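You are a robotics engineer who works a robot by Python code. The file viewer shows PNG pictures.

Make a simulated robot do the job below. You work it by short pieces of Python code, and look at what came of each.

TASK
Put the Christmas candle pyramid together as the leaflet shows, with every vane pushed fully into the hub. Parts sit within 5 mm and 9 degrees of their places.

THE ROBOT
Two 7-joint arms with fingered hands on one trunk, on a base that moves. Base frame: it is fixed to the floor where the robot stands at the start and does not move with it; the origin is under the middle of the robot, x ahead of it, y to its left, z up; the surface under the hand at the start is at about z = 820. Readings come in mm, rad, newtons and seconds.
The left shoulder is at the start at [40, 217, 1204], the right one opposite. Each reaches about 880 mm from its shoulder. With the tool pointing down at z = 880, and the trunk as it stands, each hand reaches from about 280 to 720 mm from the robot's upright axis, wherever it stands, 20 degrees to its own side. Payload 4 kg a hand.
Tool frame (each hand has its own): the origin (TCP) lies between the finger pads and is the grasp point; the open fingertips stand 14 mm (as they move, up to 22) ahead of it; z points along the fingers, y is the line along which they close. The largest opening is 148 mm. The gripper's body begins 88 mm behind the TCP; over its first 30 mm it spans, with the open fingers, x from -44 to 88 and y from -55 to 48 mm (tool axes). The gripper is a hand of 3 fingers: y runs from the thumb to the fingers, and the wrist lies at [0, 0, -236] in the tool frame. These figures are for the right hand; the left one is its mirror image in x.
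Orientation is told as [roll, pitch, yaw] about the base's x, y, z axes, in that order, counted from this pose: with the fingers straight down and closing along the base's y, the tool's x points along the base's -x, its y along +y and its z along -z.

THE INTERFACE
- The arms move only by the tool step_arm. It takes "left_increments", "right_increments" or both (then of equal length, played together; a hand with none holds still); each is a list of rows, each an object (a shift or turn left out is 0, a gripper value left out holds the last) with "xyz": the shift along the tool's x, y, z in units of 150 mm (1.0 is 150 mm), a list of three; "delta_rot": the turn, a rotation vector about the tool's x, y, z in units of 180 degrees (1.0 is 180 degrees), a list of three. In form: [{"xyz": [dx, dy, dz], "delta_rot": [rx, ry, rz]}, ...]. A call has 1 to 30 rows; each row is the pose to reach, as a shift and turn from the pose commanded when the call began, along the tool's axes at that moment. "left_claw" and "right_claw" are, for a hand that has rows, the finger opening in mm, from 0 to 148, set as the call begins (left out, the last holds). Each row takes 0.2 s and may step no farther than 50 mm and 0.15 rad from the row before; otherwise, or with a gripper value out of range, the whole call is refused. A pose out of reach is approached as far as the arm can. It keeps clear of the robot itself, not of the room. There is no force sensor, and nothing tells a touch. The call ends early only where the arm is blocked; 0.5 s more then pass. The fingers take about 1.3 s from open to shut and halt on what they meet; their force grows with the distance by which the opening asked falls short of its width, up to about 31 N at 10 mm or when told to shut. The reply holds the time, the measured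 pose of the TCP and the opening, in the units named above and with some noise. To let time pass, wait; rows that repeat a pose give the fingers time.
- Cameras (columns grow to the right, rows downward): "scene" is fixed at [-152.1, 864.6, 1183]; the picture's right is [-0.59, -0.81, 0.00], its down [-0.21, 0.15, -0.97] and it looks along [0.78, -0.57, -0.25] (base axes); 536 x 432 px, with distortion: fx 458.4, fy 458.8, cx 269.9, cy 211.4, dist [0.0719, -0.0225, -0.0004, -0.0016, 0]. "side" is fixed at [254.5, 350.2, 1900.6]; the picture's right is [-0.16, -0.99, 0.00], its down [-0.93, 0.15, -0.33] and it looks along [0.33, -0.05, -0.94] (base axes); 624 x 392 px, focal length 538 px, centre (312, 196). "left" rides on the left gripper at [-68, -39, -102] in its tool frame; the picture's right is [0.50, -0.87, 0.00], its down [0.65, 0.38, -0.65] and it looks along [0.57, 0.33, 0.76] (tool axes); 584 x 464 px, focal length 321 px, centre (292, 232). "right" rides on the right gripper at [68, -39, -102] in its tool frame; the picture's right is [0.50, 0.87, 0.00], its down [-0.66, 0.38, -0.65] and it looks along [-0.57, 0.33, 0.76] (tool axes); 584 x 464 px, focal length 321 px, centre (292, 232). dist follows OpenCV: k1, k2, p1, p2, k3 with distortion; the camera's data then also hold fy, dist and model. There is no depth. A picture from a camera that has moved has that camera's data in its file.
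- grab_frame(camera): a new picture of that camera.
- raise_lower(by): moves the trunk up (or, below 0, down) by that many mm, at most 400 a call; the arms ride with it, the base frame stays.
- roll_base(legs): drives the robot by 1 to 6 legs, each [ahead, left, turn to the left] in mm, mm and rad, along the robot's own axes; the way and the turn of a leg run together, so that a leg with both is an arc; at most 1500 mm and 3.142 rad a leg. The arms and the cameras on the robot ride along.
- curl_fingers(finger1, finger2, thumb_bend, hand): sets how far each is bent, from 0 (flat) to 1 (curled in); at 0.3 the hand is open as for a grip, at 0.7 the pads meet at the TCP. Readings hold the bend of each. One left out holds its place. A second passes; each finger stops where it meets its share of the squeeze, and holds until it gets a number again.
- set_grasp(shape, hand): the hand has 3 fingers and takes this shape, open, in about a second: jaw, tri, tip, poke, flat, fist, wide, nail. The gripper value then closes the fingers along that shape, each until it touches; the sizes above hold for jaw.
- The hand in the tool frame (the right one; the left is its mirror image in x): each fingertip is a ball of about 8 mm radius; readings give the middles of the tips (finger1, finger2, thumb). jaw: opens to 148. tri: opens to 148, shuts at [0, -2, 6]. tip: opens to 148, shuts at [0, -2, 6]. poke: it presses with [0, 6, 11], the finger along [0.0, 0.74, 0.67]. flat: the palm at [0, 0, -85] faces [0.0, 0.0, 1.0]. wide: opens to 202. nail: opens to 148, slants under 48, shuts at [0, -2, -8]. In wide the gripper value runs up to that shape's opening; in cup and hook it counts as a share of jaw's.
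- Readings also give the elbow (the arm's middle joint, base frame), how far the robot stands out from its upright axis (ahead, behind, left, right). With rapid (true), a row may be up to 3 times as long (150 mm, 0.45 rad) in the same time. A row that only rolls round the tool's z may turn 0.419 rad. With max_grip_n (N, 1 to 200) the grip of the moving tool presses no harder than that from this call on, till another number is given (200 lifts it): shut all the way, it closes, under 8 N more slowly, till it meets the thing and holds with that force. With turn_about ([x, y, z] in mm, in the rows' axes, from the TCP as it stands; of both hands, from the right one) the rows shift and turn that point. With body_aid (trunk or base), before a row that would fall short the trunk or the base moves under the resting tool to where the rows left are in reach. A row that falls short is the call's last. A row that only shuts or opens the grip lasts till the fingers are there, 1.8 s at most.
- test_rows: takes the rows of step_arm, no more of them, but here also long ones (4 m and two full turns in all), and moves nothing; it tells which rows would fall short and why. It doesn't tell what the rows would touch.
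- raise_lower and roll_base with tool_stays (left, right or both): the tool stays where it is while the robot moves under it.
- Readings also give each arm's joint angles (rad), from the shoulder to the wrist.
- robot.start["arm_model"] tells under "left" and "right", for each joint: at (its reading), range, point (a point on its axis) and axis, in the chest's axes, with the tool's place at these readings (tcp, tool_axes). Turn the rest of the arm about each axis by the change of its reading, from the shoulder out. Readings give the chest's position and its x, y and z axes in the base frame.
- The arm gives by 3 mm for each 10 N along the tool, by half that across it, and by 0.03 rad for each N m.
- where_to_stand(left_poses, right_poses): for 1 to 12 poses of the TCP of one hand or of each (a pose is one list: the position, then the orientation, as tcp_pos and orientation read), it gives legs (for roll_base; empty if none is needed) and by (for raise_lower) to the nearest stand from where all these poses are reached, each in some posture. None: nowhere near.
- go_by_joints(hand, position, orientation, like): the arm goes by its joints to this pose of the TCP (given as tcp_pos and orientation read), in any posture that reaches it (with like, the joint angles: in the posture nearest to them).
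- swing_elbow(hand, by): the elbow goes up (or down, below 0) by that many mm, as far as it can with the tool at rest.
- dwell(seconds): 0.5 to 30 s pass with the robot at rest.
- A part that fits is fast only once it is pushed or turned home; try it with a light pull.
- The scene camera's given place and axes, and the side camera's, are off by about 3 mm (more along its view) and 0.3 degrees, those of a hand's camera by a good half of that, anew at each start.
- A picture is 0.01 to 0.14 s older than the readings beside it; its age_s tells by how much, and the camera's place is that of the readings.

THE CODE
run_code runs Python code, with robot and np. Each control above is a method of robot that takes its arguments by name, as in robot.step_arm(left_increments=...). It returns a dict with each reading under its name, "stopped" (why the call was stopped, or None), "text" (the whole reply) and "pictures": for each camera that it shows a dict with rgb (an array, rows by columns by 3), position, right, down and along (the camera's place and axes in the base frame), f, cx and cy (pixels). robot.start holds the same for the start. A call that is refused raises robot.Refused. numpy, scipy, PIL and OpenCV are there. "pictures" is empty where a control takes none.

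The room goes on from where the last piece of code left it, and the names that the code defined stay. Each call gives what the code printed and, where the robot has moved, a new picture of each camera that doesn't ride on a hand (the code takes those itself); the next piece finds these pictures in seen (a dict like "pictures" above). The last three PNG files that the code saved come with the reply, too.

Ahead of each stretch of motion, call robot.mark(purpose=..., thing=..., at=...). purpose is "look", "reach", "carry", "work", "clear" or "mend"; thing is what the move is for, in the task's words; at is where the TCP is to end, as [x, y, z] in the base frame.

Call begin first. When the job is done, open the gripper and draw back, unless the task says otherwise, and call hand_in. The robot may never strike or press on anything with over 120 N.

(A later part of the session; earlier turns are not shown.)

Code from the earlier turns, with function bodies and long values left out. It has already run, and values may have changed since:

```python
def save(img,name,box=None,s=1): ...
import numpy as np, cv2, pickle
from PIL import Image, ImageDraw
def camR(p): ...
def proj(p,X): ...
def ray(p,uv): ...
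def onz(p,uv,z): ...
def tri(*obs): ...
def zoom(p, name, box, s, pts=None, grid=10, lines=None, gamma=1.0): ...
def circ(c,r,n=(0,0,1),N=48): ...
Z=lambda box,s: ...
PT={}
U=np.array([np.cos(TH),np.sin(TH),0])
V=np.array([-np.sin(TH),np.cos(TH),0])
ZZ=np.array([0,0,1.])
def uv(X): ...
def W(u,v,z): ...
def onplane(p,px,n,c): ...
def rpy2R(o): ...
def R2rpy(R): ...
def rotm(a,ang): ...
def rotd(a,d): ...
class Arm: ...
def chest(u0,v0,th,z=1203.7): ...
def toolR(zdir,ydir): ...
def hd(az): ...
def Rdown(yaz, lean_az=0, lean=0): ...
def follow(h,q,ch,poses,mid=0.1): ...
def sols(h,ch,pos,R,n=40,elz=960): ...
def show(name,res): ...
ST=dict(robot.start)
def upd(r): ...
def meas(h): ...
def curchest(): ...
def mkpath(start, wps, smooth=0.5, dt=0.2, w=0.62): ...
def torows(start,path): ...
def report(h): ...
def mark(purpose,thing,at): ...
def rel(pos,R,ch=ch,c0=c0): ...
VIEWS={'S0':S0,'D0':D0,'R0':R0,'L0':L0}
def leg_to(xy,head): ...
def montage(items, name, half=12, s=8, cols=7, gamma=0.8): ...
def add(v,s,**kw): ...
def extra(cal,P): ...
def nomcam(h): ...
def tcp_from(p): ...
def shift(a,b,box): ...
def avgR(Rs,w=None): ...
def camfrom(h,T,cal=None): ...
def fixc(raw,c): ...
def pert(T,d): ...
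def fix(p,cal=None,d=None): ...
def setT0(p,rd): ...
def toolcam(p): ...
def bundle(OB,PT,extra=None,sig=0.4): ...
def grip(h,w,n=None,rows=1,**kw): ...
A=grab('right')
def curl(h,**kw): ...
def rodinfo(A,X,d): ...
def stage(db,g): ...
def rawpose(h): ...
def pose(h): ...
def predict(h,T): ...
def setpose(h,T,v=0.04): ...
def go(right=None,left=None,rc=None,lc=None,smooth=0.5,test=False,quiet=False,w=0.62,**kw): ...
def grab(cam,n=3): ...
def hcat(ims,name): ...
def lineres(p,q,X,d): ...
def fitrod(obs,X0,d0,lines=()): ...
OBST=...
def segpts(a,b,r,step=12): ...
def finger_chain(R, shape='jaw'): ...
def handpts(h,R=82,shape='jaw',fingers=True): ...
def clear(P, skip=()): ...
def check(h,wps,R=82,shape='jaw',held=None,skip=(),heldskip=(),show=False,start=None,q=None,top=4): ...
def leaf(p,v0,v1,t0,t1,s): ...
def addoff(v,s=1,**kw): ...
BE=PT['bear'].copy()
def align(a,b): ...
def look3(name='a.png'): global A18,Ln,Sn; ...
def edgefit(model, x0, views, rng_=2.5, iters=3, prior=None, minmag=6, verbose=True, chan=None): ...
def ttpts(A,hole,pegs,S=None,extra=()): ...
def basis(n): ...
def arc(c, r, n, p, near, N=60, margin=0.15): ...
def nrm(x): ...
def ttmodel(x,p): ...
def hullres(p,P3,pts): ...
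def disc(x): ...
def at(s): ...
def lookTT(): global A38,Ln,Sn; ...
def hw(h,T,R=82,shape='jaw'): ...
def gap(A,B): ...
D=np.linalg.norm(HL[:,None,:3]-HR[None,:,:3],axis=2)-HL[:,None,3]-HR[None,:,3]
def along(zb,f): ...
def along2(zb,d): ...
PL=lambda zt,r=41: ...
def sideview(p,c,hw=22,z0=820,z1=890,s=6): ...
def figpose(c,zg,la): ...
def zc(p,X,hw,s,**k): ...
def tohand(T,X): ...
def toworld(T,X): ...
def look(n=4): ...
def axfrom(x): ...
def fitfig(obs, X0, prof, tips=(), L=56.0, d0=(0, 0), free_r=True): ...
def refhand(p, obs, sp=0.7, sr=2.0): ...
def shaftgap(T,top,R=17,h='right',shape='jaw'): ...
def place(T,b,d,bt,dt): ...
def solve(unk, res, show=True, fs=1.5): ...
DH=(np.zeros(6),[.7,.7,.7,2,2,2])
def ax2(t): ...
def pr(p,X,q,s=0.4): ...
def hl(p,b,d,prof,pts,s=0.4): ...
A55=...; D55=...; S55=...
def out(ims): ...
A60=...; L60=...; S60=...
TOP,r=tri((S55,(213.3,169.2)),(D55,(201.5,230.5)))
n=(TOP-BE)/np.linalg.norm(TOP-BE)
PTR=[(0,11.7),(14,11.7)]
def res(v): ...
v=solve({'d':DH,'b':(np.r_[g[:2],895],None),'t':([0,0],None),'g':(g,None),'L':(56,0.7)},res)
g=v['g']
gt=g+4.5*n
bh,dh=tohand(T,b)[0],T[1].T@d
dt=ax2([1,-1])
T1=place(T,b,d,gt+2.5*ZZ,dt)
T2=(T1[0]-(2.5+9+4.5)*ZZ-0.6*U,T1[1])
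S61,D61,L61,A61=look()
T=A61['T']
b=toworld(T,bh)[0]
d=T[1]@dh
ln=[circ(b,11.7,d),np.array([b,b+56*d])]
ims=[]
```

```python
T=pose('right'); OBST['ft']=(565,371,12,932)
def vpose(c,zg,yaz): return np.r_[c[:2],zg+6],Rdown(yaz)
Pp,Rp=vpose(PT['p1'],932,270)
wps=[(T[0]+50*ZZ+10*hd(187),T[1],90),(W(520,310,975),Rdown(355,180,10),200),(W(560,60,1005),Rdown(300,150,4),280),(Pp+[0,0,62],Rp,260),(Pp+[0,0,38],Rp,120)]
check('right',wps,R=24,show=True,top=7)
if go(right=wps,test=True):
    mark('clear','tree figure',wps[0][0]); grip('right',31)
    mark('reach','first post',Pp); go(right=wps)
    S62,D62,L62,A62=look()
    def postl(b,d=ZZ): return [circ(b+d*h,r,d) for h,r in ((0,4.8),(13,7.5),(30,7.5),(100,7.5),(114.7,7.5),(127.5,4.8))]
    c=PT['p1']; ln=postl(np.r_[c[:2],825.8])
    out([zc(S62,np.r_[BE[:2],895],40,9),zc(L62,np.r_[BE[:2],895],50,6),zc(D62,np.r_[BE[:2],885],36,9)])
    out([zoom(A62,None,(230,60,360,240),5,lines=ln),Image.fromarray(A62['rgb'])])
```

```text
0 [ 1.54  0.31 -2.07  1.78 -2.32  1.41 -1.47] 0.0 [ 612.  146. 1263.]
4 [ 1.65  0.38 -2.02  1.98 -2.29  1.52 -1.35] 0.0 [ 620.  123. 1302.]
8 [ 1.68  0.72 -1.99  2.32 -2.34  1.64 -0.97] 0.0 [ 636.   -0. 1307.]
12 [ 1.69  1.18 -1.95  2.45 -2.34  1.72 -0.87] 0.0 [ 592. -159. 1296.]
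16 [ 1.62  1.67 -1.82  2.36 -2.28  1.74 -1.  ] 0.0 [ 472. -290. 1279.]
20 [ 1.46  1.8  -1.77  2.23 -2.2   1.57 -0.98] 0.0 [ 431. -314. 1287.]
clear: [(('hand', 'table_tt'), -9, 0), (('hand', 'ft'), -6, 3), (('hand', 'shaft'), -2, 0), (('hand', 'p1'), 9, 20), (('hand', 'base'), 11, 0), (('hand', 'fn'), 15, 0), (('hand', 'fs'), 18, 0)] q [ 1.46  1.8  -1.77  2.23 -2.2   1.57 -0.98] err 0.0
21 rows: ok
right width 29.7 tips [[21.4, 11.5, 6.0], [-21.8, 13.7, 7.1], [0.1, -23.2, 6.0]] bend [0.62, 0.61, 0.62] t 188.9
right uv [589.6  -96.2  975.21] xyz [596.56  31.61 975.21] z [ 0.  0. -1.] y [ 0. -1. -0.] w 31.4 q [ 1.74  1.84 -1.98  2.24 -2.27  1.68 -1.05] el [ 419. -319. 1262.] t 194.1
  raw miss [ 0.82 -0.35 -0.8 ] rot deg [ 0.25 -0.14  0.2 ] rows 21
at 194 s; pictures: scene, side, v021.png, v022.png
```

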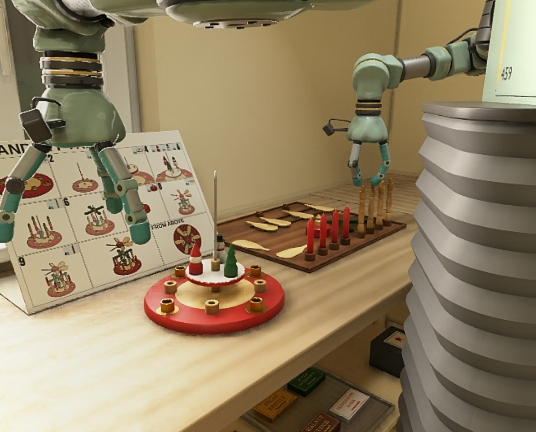

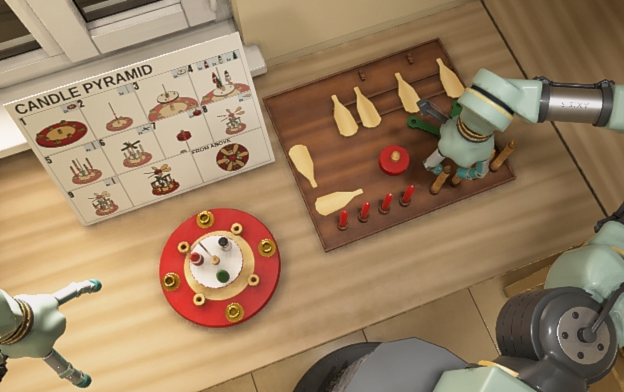

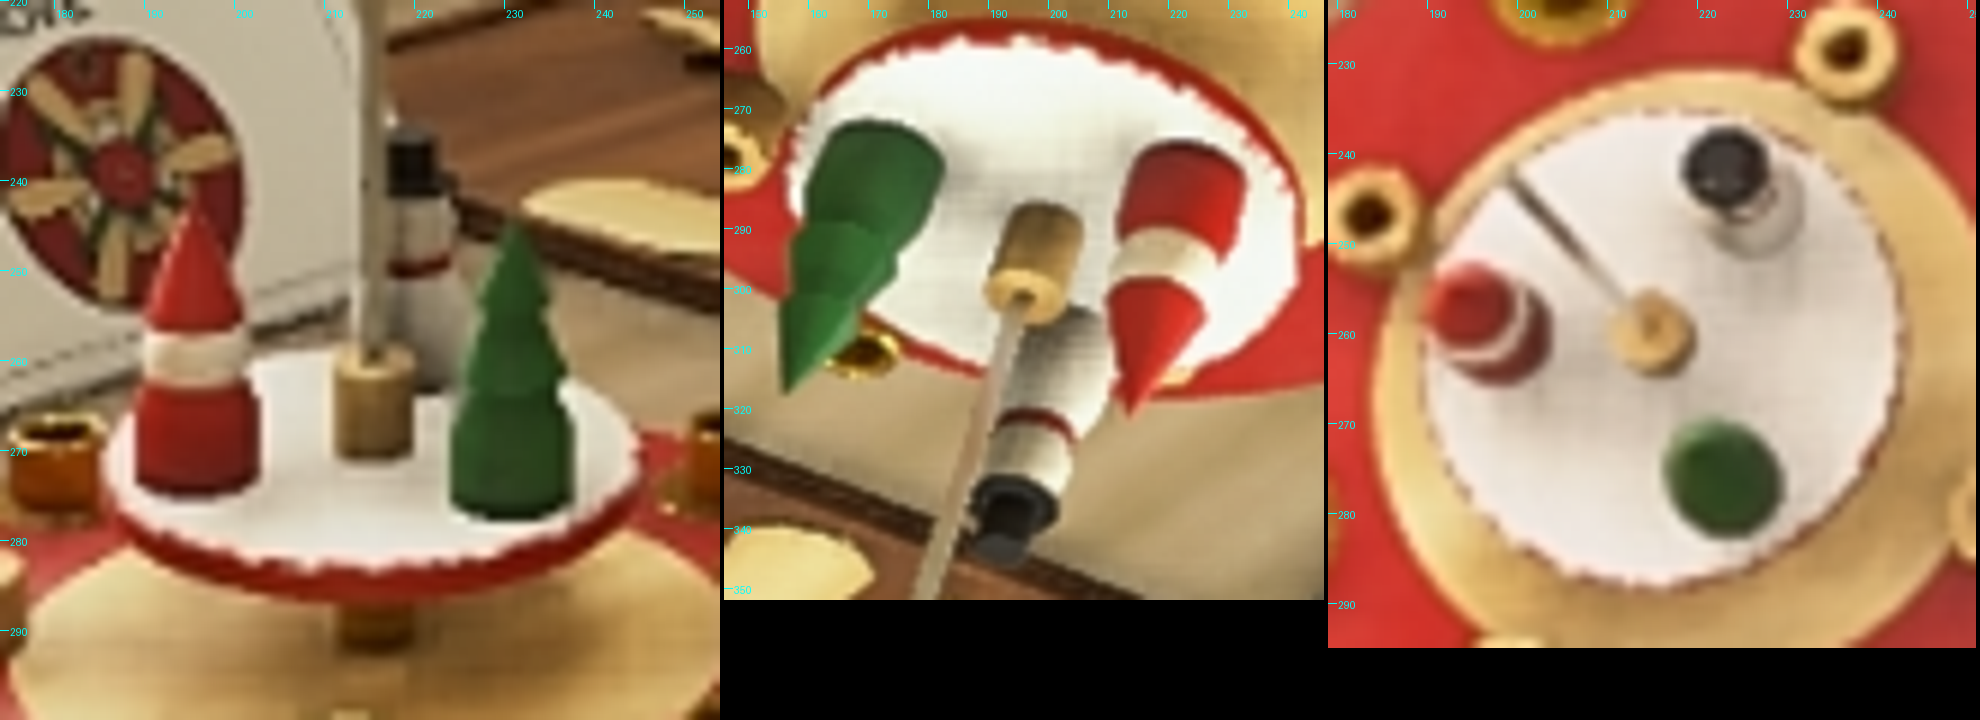

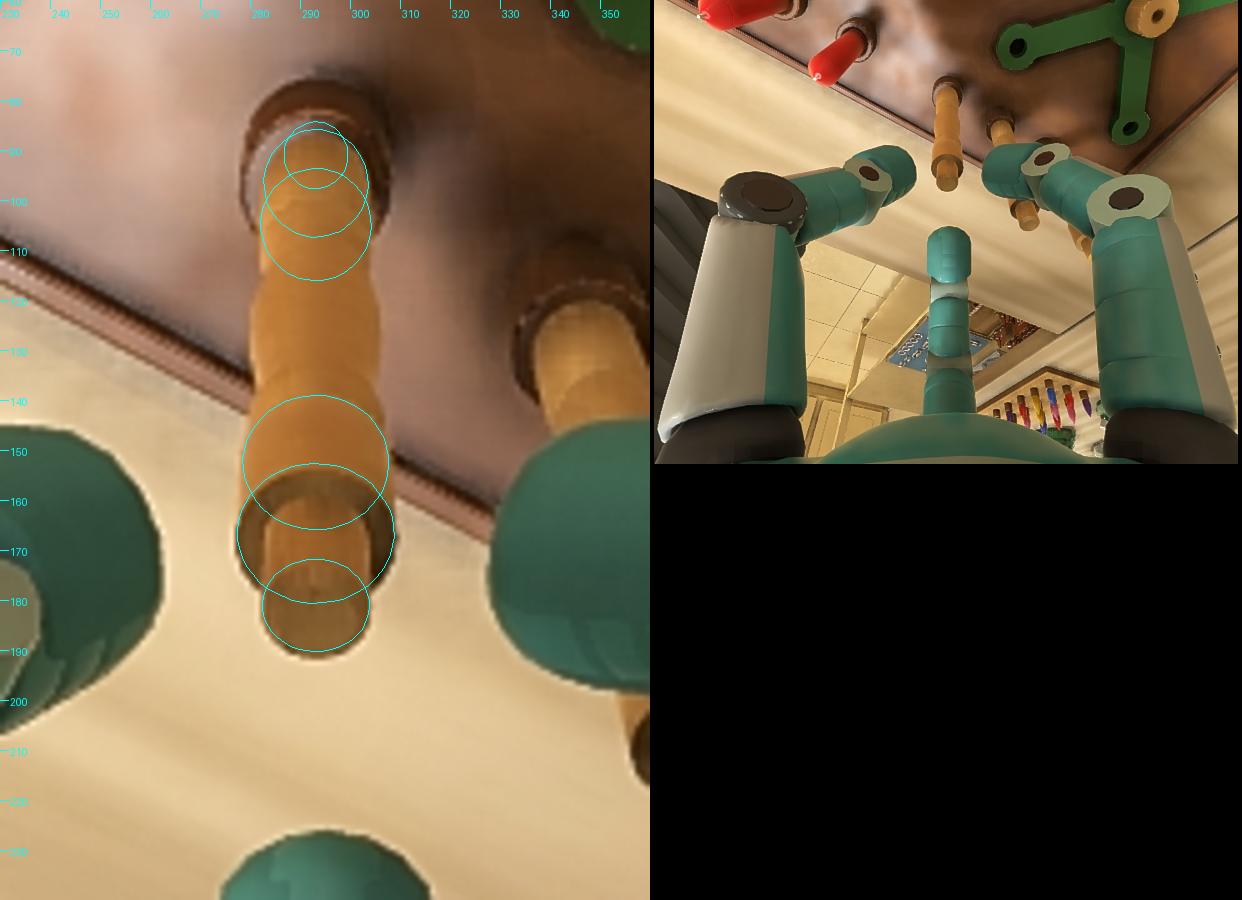

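```python
c=onz(A62,(293.2,181.8),953.3); print(uv(c))
c=(c+PT['p1'])/2
Pp,Rp=vpose(c,932.5,270)
go(right=[(Pp,Rp,70)])
A63=grab('right',3); Tg=pose('right')
grip('right',10,3.5)
A64=grab('right',3)
mark('carry','first post',PT['sD']+[0,0,100])
go(right=[(Tg[0]+[0,0,25],Tg[1],60)],smooth=0.3)
A65=grab('right',3)
out([zoom(p,None,(250,90,340,240),6) for p in (A63,A64,A65)]); print(ST['right_fingertips'])
```

```text
[588.57 -96.   953.3 ]
right uv [588.48 -96.09 939.24] xyz [595.44  31.48 939.24] z [-0. -0. -1.] y [-0. -1.  0.] w 31.4 q [ 1.73  1.8  -2.1   2.2  -2.28  1.54 -0.96] el [ 427. -313. 1260.] t 195.7
  raw miss [-0.3  -0.26  1.14] rot deg [-0.11  0.32 -0.27] rows 6
right width 12.7 tips [[10.1, 6.3, 6.2], [-12.0, 7.4, 4.2], [0.1, -14.8, 6.3]] bend [0.67, 0.67, 0.66] t 197.4
right uv [587.76 -96.3  963.82] xyz [594.78  31.12 963.82] z [-0. -0. -1.] y [-0. -1.  0.] w 12.9 q [ 1.72  1.82 -2.    2.23 -2.27  1.64 -1.01] el [ 423. -317. 1265.] t 198.7
  raw miss [-1.52 -0.44 -0.87] rot deg [-0.05  0.13 -0.09] rows 4
[[10.8, 7.1, 6.0], [-14.0, 6.9, 6.2], [0.1, -14.8, 6.3]]
at 199 s; pictures: scene, side, v023.png
```

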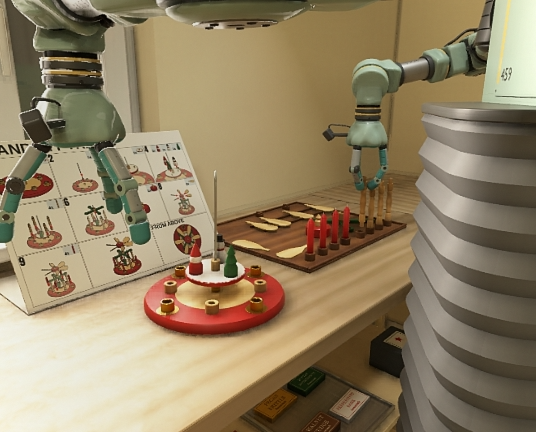

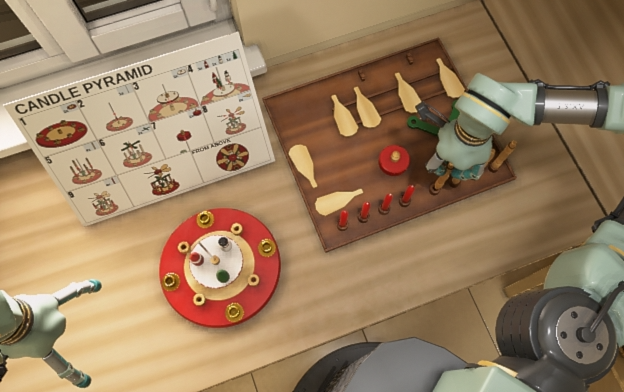

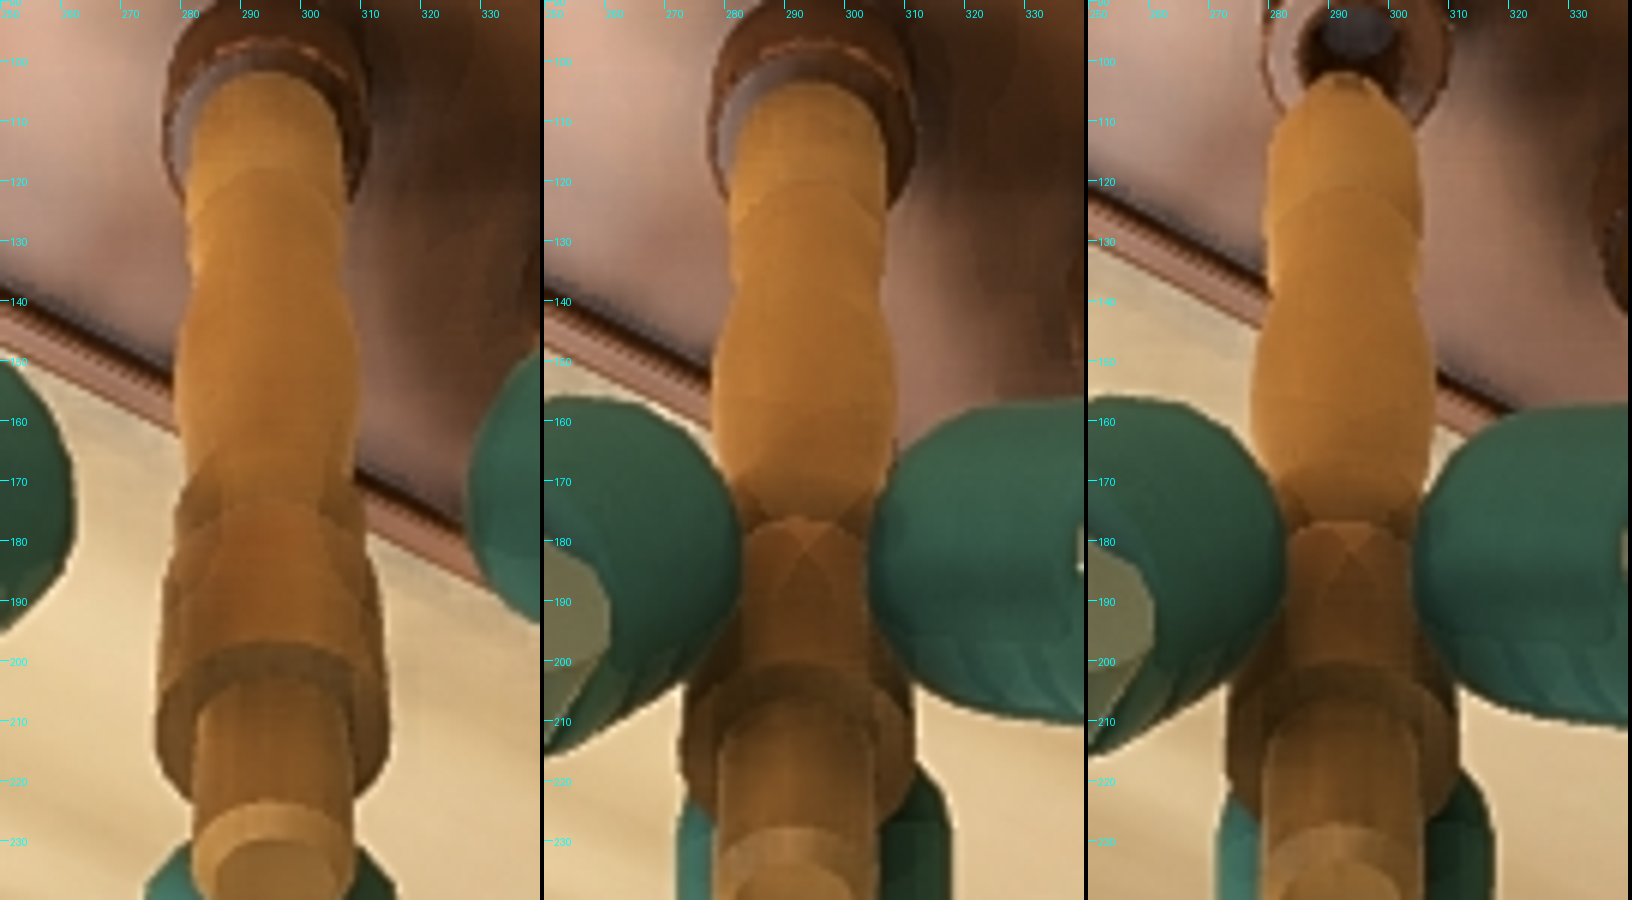

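```python
del OBST['p1']
heldP=[(0,0,z,7.5) for z in range(-10,106,8)]
s=PT['sD']; P1=np.r_[s[:2],853.3+8+112.7]; T=pose('right')
wps=[(T[0]+[0,0,40]+12*U,Rp,150),(W(660,-20,1030),Rp,250),(W(705,300,1010),Rp,300),(P1+[0,0,25]+hd(-20)*25,Rp,220),(P1+[0,0,8],Rp,100),(P1,Rp,50)]
check('right',wps,R=14,held=heldP,top=7,heldskip=('base',))
if go(right=wps,test=True):
    go(right=wps)
    S66,D66,L66,A66=look()
    T=pose('right'); b=toworld(T,[0,0,112.7])[0]; ln=postl(b)[:3]+[circ(s,5),circ(s,11)]
    out([zc(S66,b,24,12,lines=ln),zc(L66,b,30,10,lines=ln),zoom(A66,None,(265,80,325,140),10,lines=ln)])
```

```text
clear: [(('hand', 'shaft'), 17, 16), (('held', 'table_tt'), 17, 16), (('hand', 'p2'), 22, 0), (('held', 'fs'), 27, 16), (('held', 'p2'), 29, 0), (('held', 'hub'), 30, 3), (('hand', 'fs'), 31, 16)] q [ 1.53  0.27 -1.76  1.17 -2.03  1.64 -0.56] err 0.0
17 rows: ok
Traceback (most recent call last):
  File "code123", line 8, in <module>
    go(right=wps)
    ~~^^^^^^^^^^^
Refused: row 6 steps farther than a row can; nothing moved
at 199 s; pictures: scene, side
```

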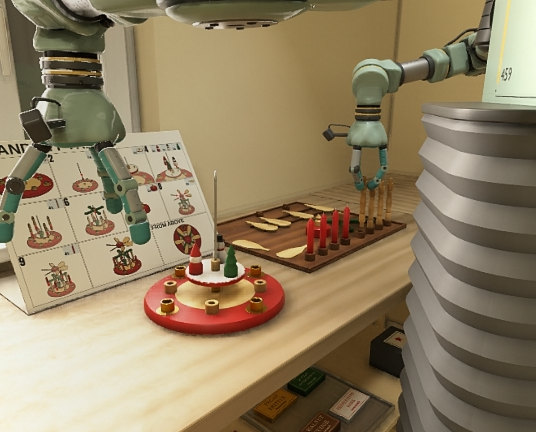

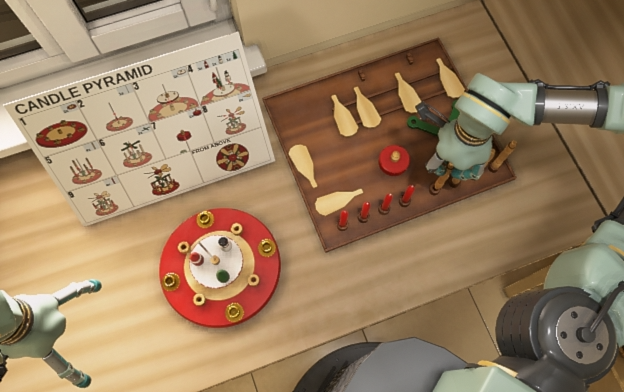

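```python
wps=[(T[0]+[0,0,40]+12*U,Rp,150),(W(660,-20,1030),Rp,220),(W(705,300,1010),Rp,240),(P1+[0,0,25]+hd(-20)*25,Rp,220),(P1+[0,0,8],Rp,100),(P1,Rp,50)]
go(right=wps)
S66,D66,L66,A66=look()
T=pose('right'); b=toworld(T,[0,0,112.7])[0]; ln=postl(b)[:3]+[circ(s,5),circ(s,11)]
out([zc(S66,b,24,12,lines=ln),zc(L66,b,30,10,lines=ln),zoom(A66,None,(265,80,325,140),10,lines=ln)])
out([zc(S66,b,24,12),zc(L66,b,30,10),zoom(A66,None,(265,80,325,140),10)])
```

```text
right uv [654.01 429.85 974.31] xyz [547.43 559.3  974.31] z [ 0.01 -0.   -1.  ] y [ 0. -1.  0.] w 12.9 q [ 1.5   0.29 -1.73  1.22 -2.08  1.66 -0.54] el [ 606.  155. 1265.] t 203.6
  raw miss [-0.84  0.01  0.31] rot deg [-0.21 -0.39  0.24] rows 19
at 204 s; pictures: scene, side, v024.png, v025.png
```

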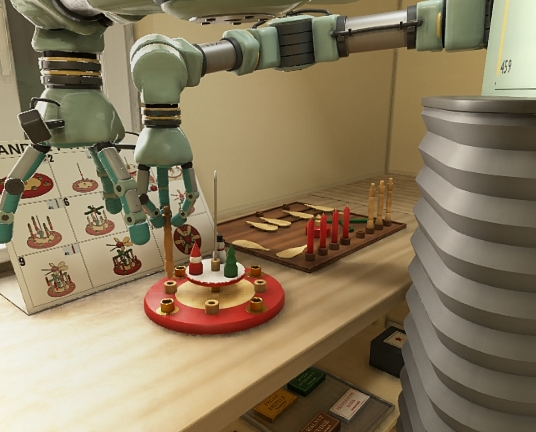

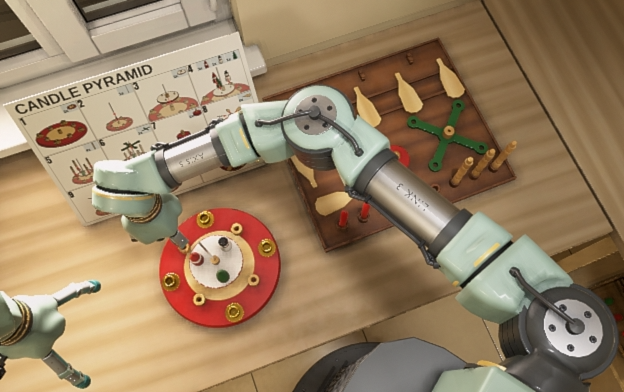

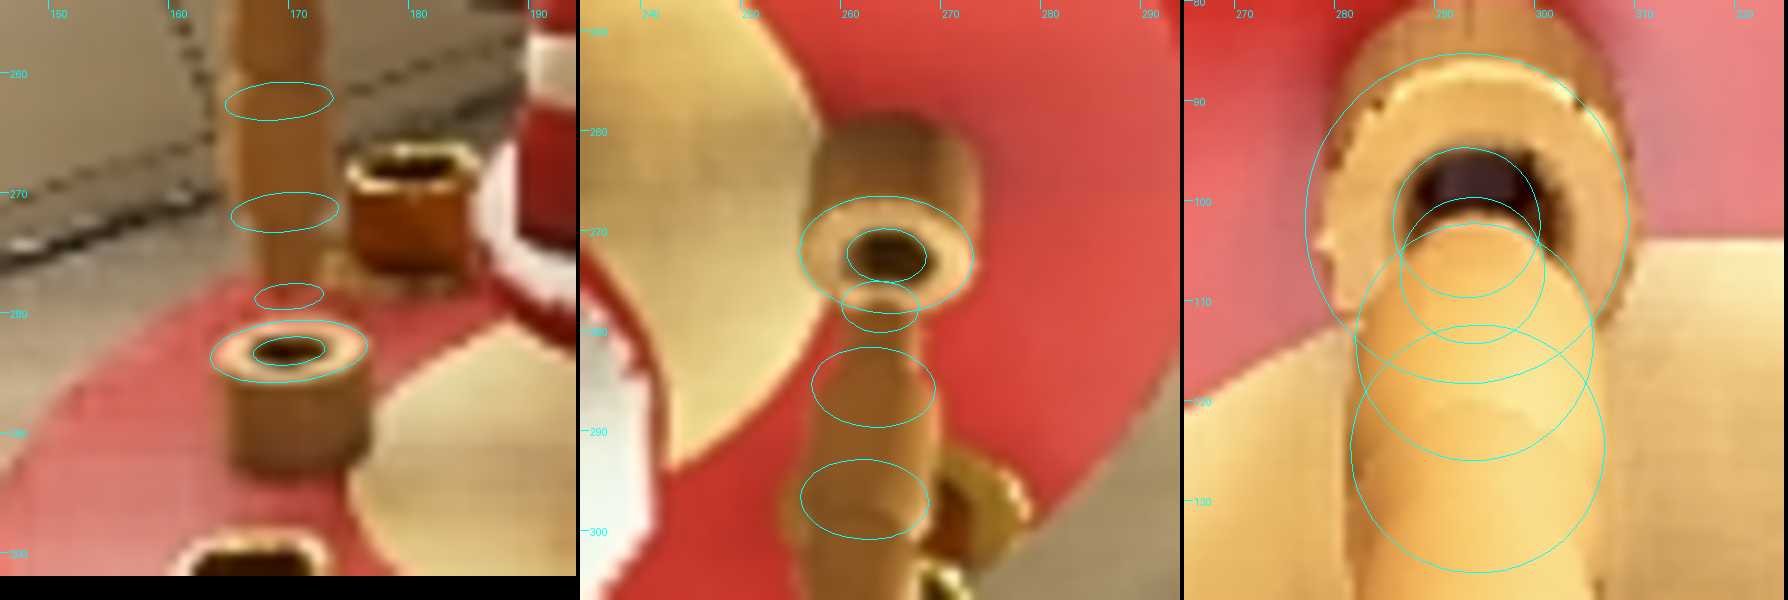

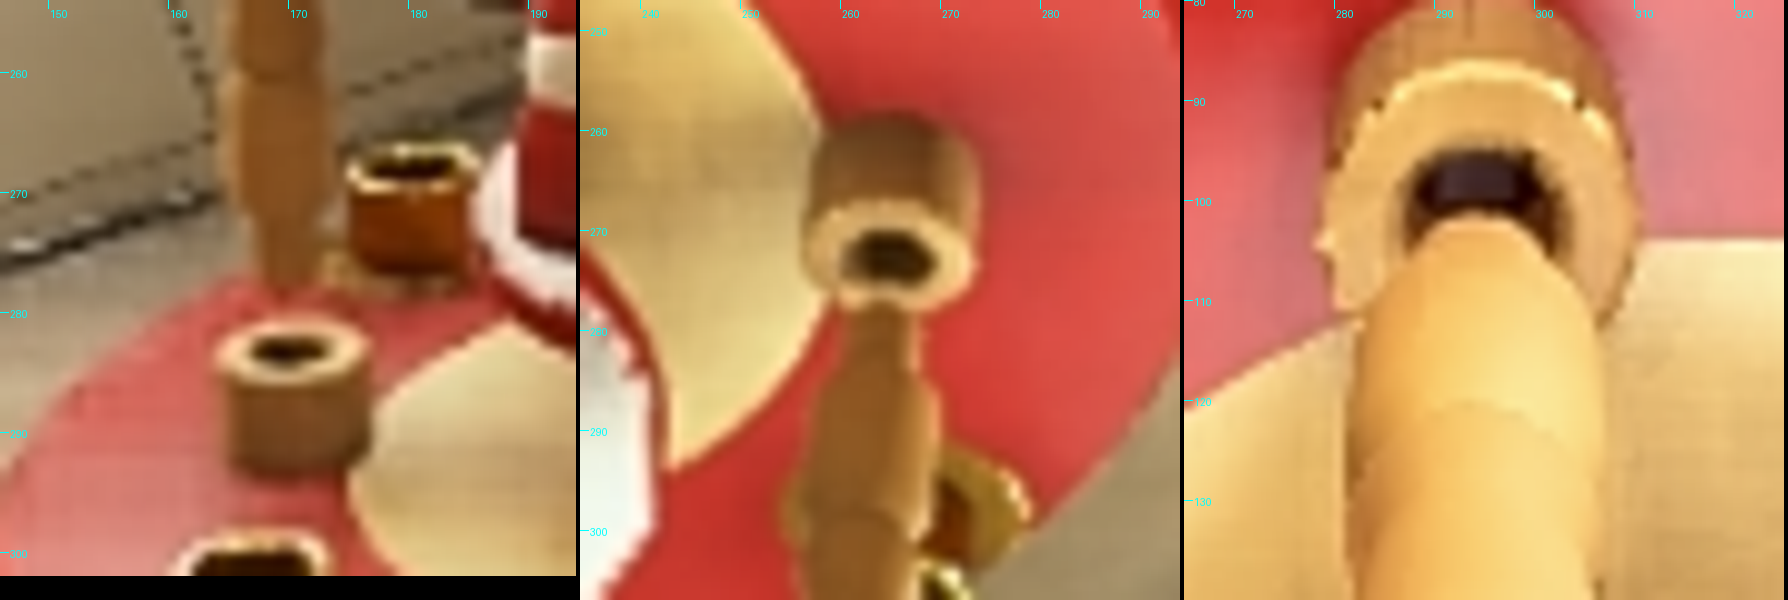

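```python
T=pose('right'); e=0.7*hd(300)
go(right=[(T[0]+e-5*ZZ,T[1],25),(T[0]+e-23*ZZ,T[1],16)],smooth=0.3)
S67,D67,L67,A67=look()
T=pose('right'); b=toworld(T,[0,0,112.7])[0]; print(uv(b),ST['right_fingertips'])
out([zc(S67,s,24,12),zc(L67,s,30,10),zoom(A66,None,(265,80,325,250),4),zoom(A67,None,(265,80,325,250),4)])
```

```text
right uv [653.97 429.7  951.43] xyz [547.42 559.15 951.43] z [ 0.01 -0.   -1.  ] y [ 0. -1.  0.] w 12.9 q [ 1.46  0.29 -1.73  1.19 -2.09  1.62 -0.53] el [ 603.  158. 1252.] t 205.8
  raw miss [-0.66  0.78  0.2 ] rot deg [ 0.04  0.02 -0.09] rows 9
[654.71 429.34 838.73] [[10.8, 6.3, 6.1], [-13.1, 6.6, 4.6], [0.1, -14.8, 6.3]]
at 206 s; pictures: scene, side, v026.png
```

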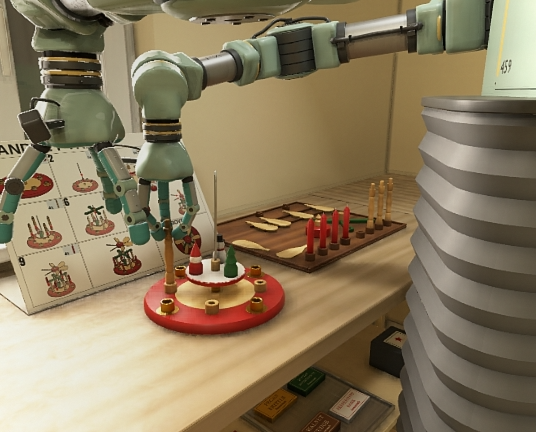

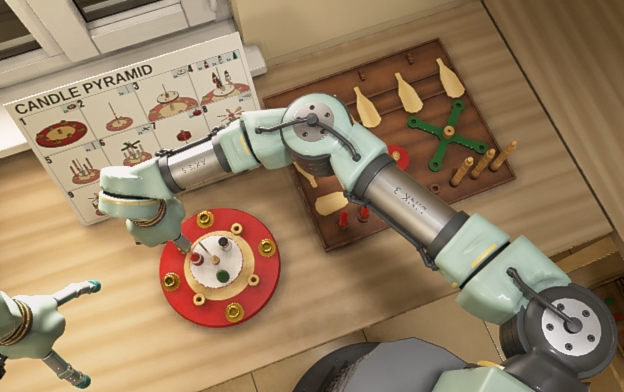

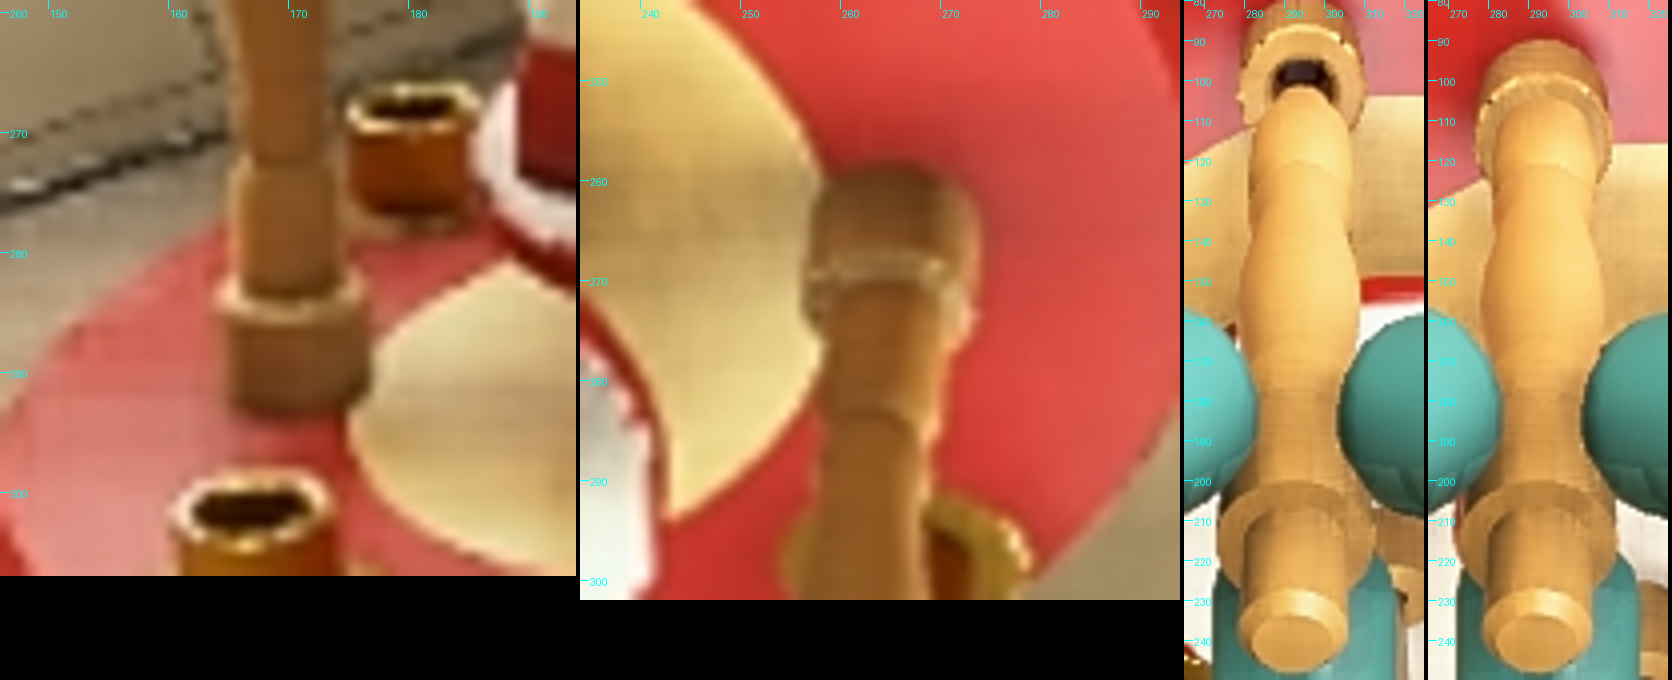

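```python
T=pose('right')
go(right=[(T[0]-3*ZZ,T[1],10)],smooth=0.2)
S68,D68,L68,A68=look()
print(ST['right_fingertips'])
out([zc(S67,s,16,14),zc(S68,s,16,14),zc(L68,s,20,11),zoom(A67,None,(265,80,325,250),4),zoom(A68,None,(265,80,325,250),4)])
```

```text
right uv [654.08 429.65 948.91] xyz [547.53 559.13 948.91] z [ 0.01 -0.   -1.  ] y [ 0. -1.  0.] w 13.0 q [ 1.46  0.29 -1.73  1.19 -2.09  1.61 -0.53] el [ 604.  156. 1251.] t 206.5
  raw miss [ 0.24 -0.11  1.07] rot deg [ 0.03  0.06 -0.05] rows 3
[[10.8, 6.3, 6.1], [-11.7, 7.3, 4.9], [0.6, -13.7, 6.0]]
at 207 s; pictures: scene, side, v027.png
```

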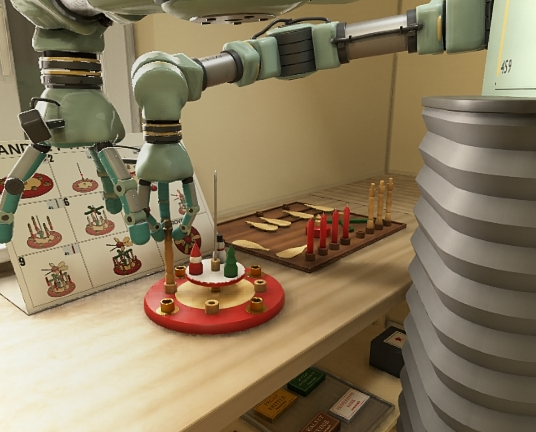

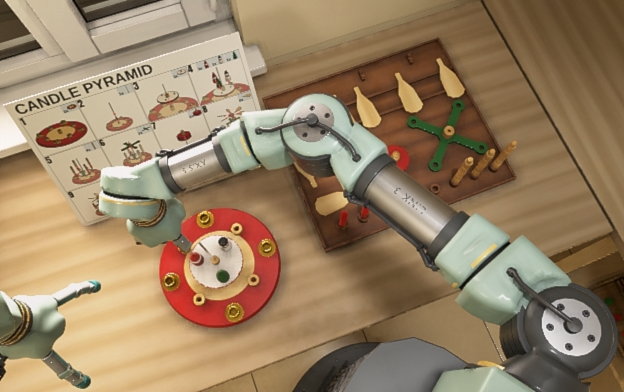

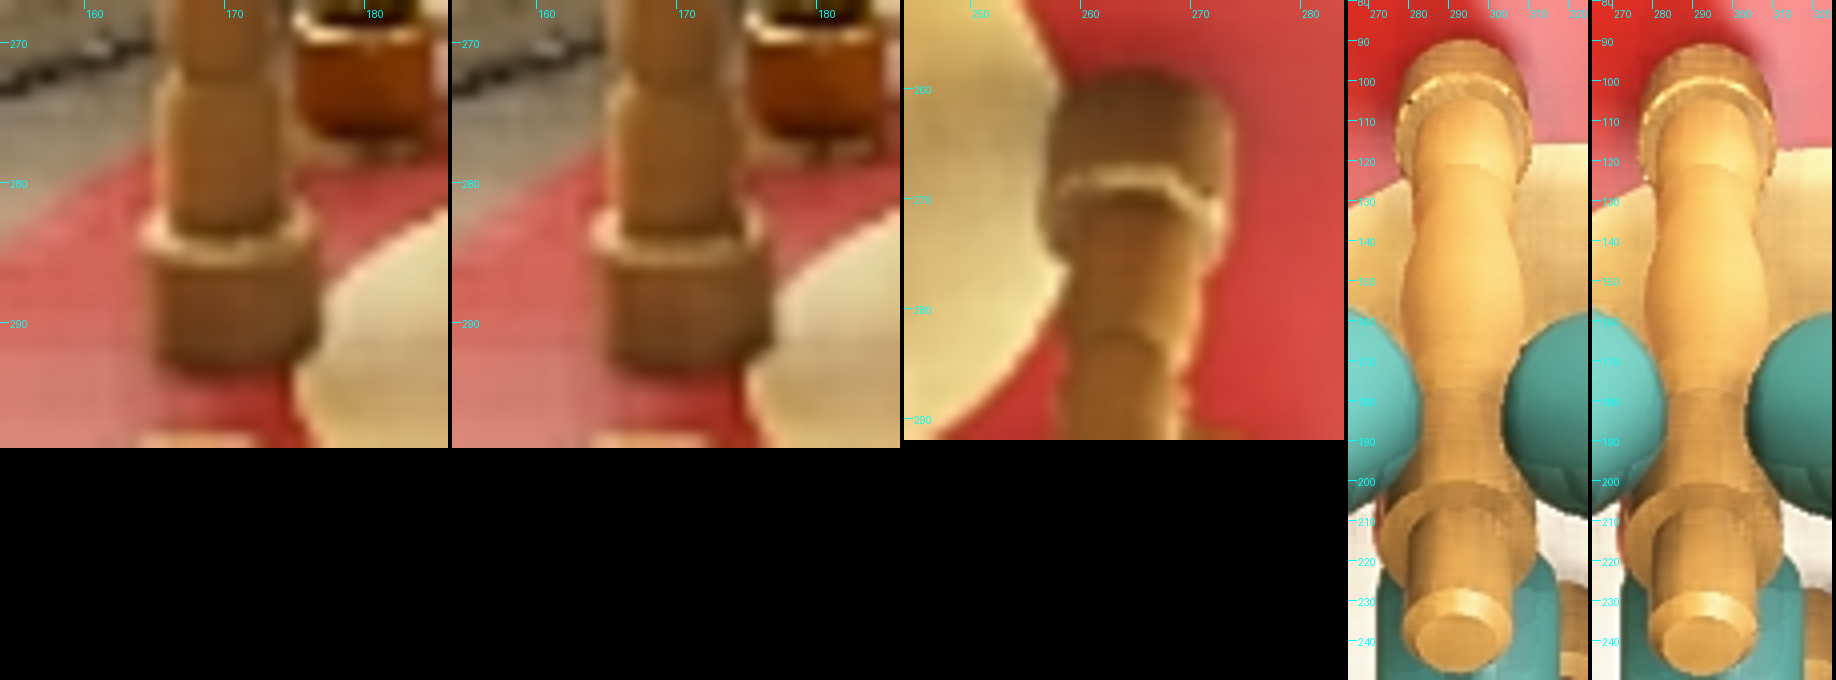

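```python
def hoverpic(A,c):
    ln=postl(np.r_[c[:2],825.8]); return zoom(A,None,(250,70,340,210),6,lines=ln)
T=pose('right'); OBST['qD']=(654.8,429.8,8,969)
Pp,Rp=vpose(PT['p2'],932.5,270)
wps=[(T[0]+45*ZZ+3*hd(44),Rp,110),(W(705,395,1005),Rp,200),(W(700,280,1010),Rp,240),(Pp+[0,0,60],Rp,240),(Pp+[0,0,38],Rp,120)]
check('right',wps,R=24,top=7)
if go(right=wps,test=True):
    mark('clear','first post',wps[0][0]); grip('right',30)
    mark('reach','second post',Pp); go(right=wps)
    S69,D69,L69,A69=look()
    ln=postl(np.r_[PT['sD'][:2],840.3])
    out([zc(S69,PT['sD']+[0,0,55],20,7,hh=55,lines=ln),zc(L69,PT['sD']+[0,0,60],30,5,hh=80,lines=ln),hoverpic(A69,PT['p2'])])
```

```text
clear: [(('hand', 'qD'), 4, 2), (('hand', 'fs'), 6, 0), (('hand', 'p2'), 9, 18), (('hand', 'shaft'), 14, 0), (('hand', 'p3'), 23, 18), (('hand', 'table_tt'), 38, 0), (('hand', 'fn'), 52, 0)] q [ 1.41  1.9  -1.77  2.16 -2.16  1.49 -1.12] err 0.0
19 rows: ok
right width 30.1 tips [[19.6, 10.8, 5.9], [-19.5, 12.2, 5.0], [-0.9, -23.4, 5.5]] bend [0.62, 0.62, 0.62] t 207.9
right uv [ 589.16 -144.47  972.52] xyz [606.41 -15.64 972.52] z [-0.  0. -1.] y [ 0. -1. -0.] w 30.8 q [ 1.54  1.92 -1.85  2.16 -2.19  1.55 -1.16] el [ 388. -331. 1287.] t 212.9
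  raw miss [ 0.95 -1.54 -4.01] rot deg [0.28 0.03 0.12] rows 19
at 213 s; pictures: scene, side, v028.png
```

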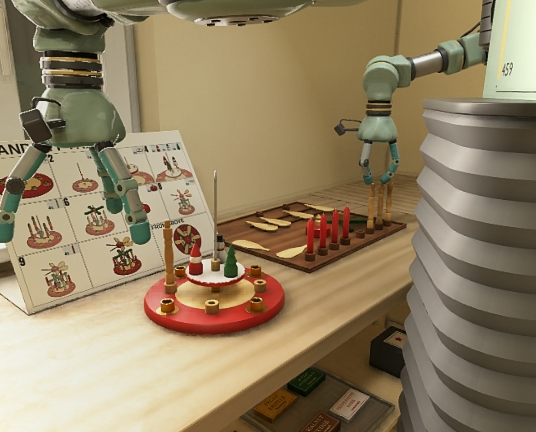

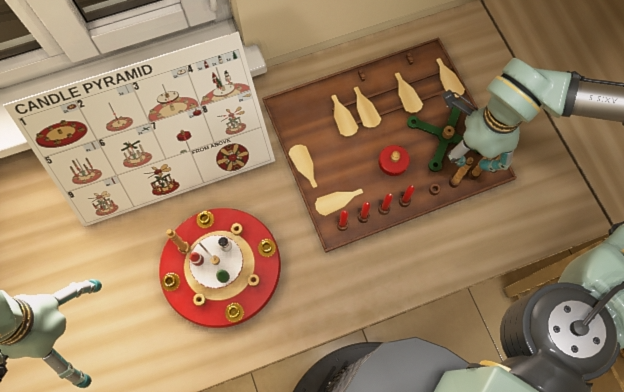

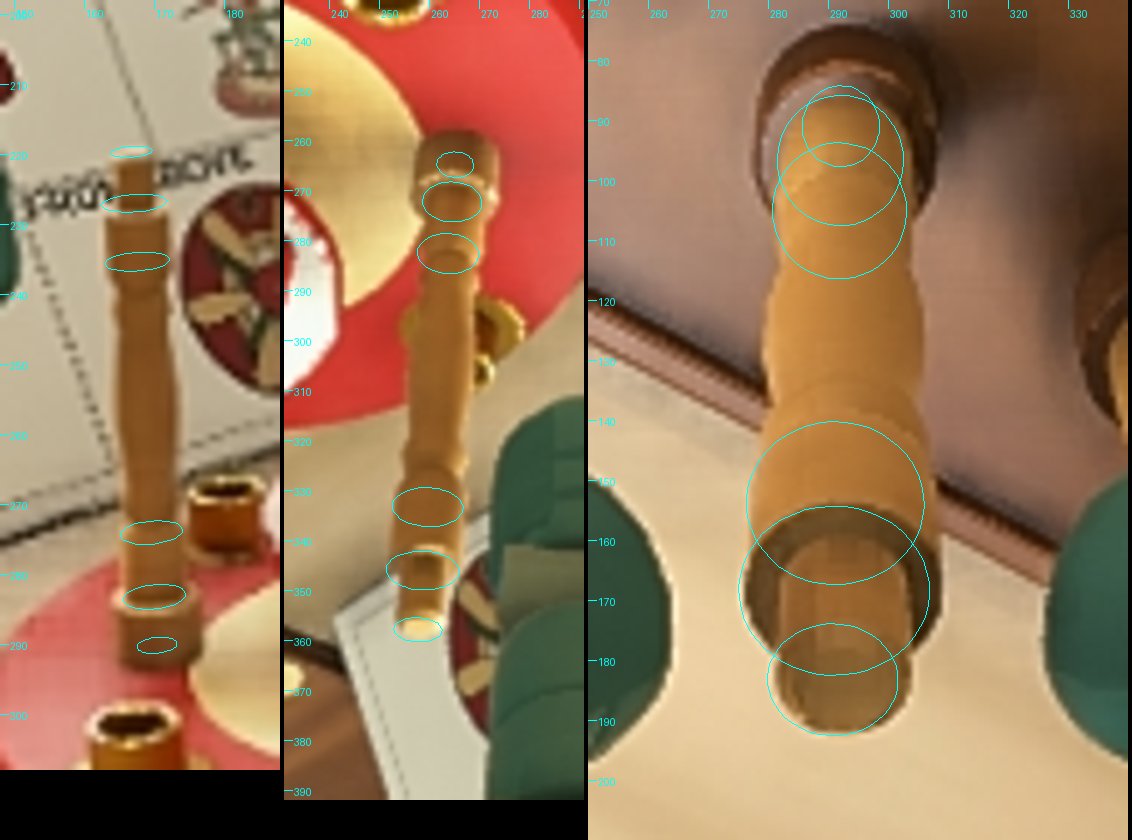

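```python
def takepost(A,px,key,name,s,yaz):
    c=onz(A,px,953.3); print('post at',uv(c),uv(PT[key]))
    Pp,Rp=vpose(c,932.5,yaz)
    go(right=[(Pp,Rp,70)])
    grip('right',10,3.5)
    del OBST[key]
    mark('carry',name,s+[0,0,100])
    return pose('right')
def overpic(s):
    global S,D,L,A
    S,D,L,A=look()
    T=pose('right'); b=toworld(T,[0,0,112.7])[0]; ln=postl(b)[:3]+[circ(s,5),circ(s,11)]
    out([zc(S,b,24,12,lines=ln),zc(L,b,30,10,lines=ln),zoom(A,None,(265,80,325,140),10,lines=ln)])
    out([zc(S,b,24,12),zc(L,b,30,10),zoom(A,None,(265,80,325,140),10)])
s=PT['sC']; P1=np.r_[s[:2],853.3+8+112.7]
T=takepost(A69,(292.6,183.2),'p2','second post',s,270)
wps=[(T[0]+[0,0,22],Rp,60),(T[0]+[0,0,60]-15*U+10*V,Rp,150),(W(520,-40,1020),Rp,220),(W(490,320,1005),Rp,240),(P1+[0,0,22]+hd(215)*25,Rp,220),(P1+[0,0,8],Rp,100),(P1,Rp,50)]
check('right',wps,R=14,held=heldP,top=7,heldskip=('base','table'))
if go(right=wps,test=True):
    go(right=wps); overpic(s)
```

```text
post at [ 588.75 -143.55  953.3 ] [ 588.22 -142.94  953.3 ]
right uv [ 587.46 -142.49  939.09] xyz [604.33 -14.07 939.09] z [-0.  0. -1.] y [-0. -1. -0.] w 30.8 q [ 1.53  1.88 -1.96  2.14 -2.2   1.42 -1.07] el [ 400. -322. 1284.] t 214.2
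  raw miss [-2.04  1.67  0.93] rot deg [ 0.15  0.25 -0.4 ] rows 5
right width 11.8 tips [[14.0, 8.8, 5.7], [-10.7, 6.8, 5.8], [-0.1, -13.5, 5.5]] bend [0.66, 0.67, 0.67] t 215.6
clear: [(('held', 'cross'), 14, 1), (('hand', 'shaft'), 17, 17), (('held', 'table_tt'), 17, 20), (('hand', 'p3'), 21, 0), (('held', 'p3'), 30, 0), (('held', 'ft'), 34, 16), (('hand', 'ft'), 46, 20)] q [ 1.52  0.25 -1.77  1.53 -2.1   1.63 -0.17] err 0.0
21 rows: right hand would fall short: row 8, 9, 10, 11, 12, 13, 14 (row 8: joint 4 at its end (1 is at the shoulder); short by 47.0 mm and 0.0 rad; another posture of the arm reaches the last pose; with body_aid the robot looks for a place from which the rows are in reach)
right fingertips at the last pose, as now bent (base frame): [[454.0, 534.0, 966.0], [429.0, 529.0, 966.0], [436.0, 551.0, 966.0]]
at 216 s; pictures: scene, side
```

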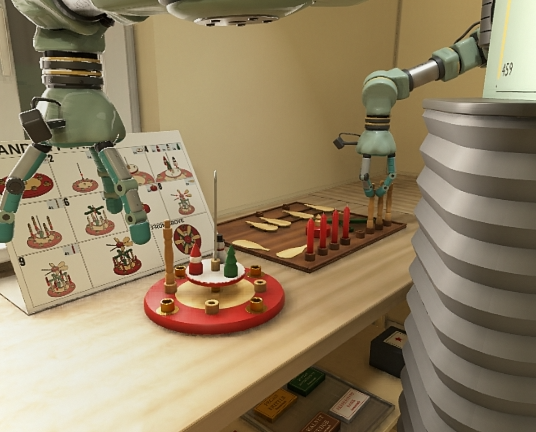

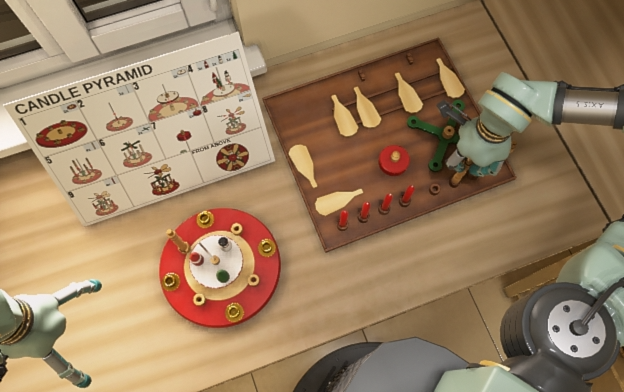

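```python
wps=[(T[0]+[0,0,22],Rp,60),(W(595,-95,1055),Rp,200),(W(585,135,1062),Rp,240),(W(497,320,1010),Rp,240),(P1+[0,0,22]+hd(215)*25,Rp,220),(P1+[0,0,8],Rp,100),(P1,Rp,50)]
check('right',wps,R=14,held=heldP,top=7,heldskip=('base','table'))
if go(right=wps,test=True):
    go(right=wps); overpic(s)
```

```text
clear: [(('held', 'cross'), 14, 1), (('hand', 'shaft'), 17, 17), (('held', 'table_tt'), 17, 20), (('hand', 'p3'), 21, 0), (('held', 'k4'), 23, 6), (('held', 'k3'), 25, 7), (('held', 'k2'), 26, 8)] q [ 1.5   0.26 -1.73  1.53 -2.14  1.68 -0.19] err 0.0
21 rows: ok
right uv [543.89 430.28 973.01] xyz [439.74 536.27 973.01] z [ 0. -0. -1.] y [ 0. -1.  0.] w 11.2 q [ 1.43  0.28 -1.63  1.58 -2.27  1.77 -0.21] el [ 600.  158. 1244.] t 221.0
  raw miss [-0.77 -1.89 -1.  ] rot deg [-0.17 -0.08  0.1 ] rows 21
at 221 s; pictures: scene, side, v029.png, v030.png
```

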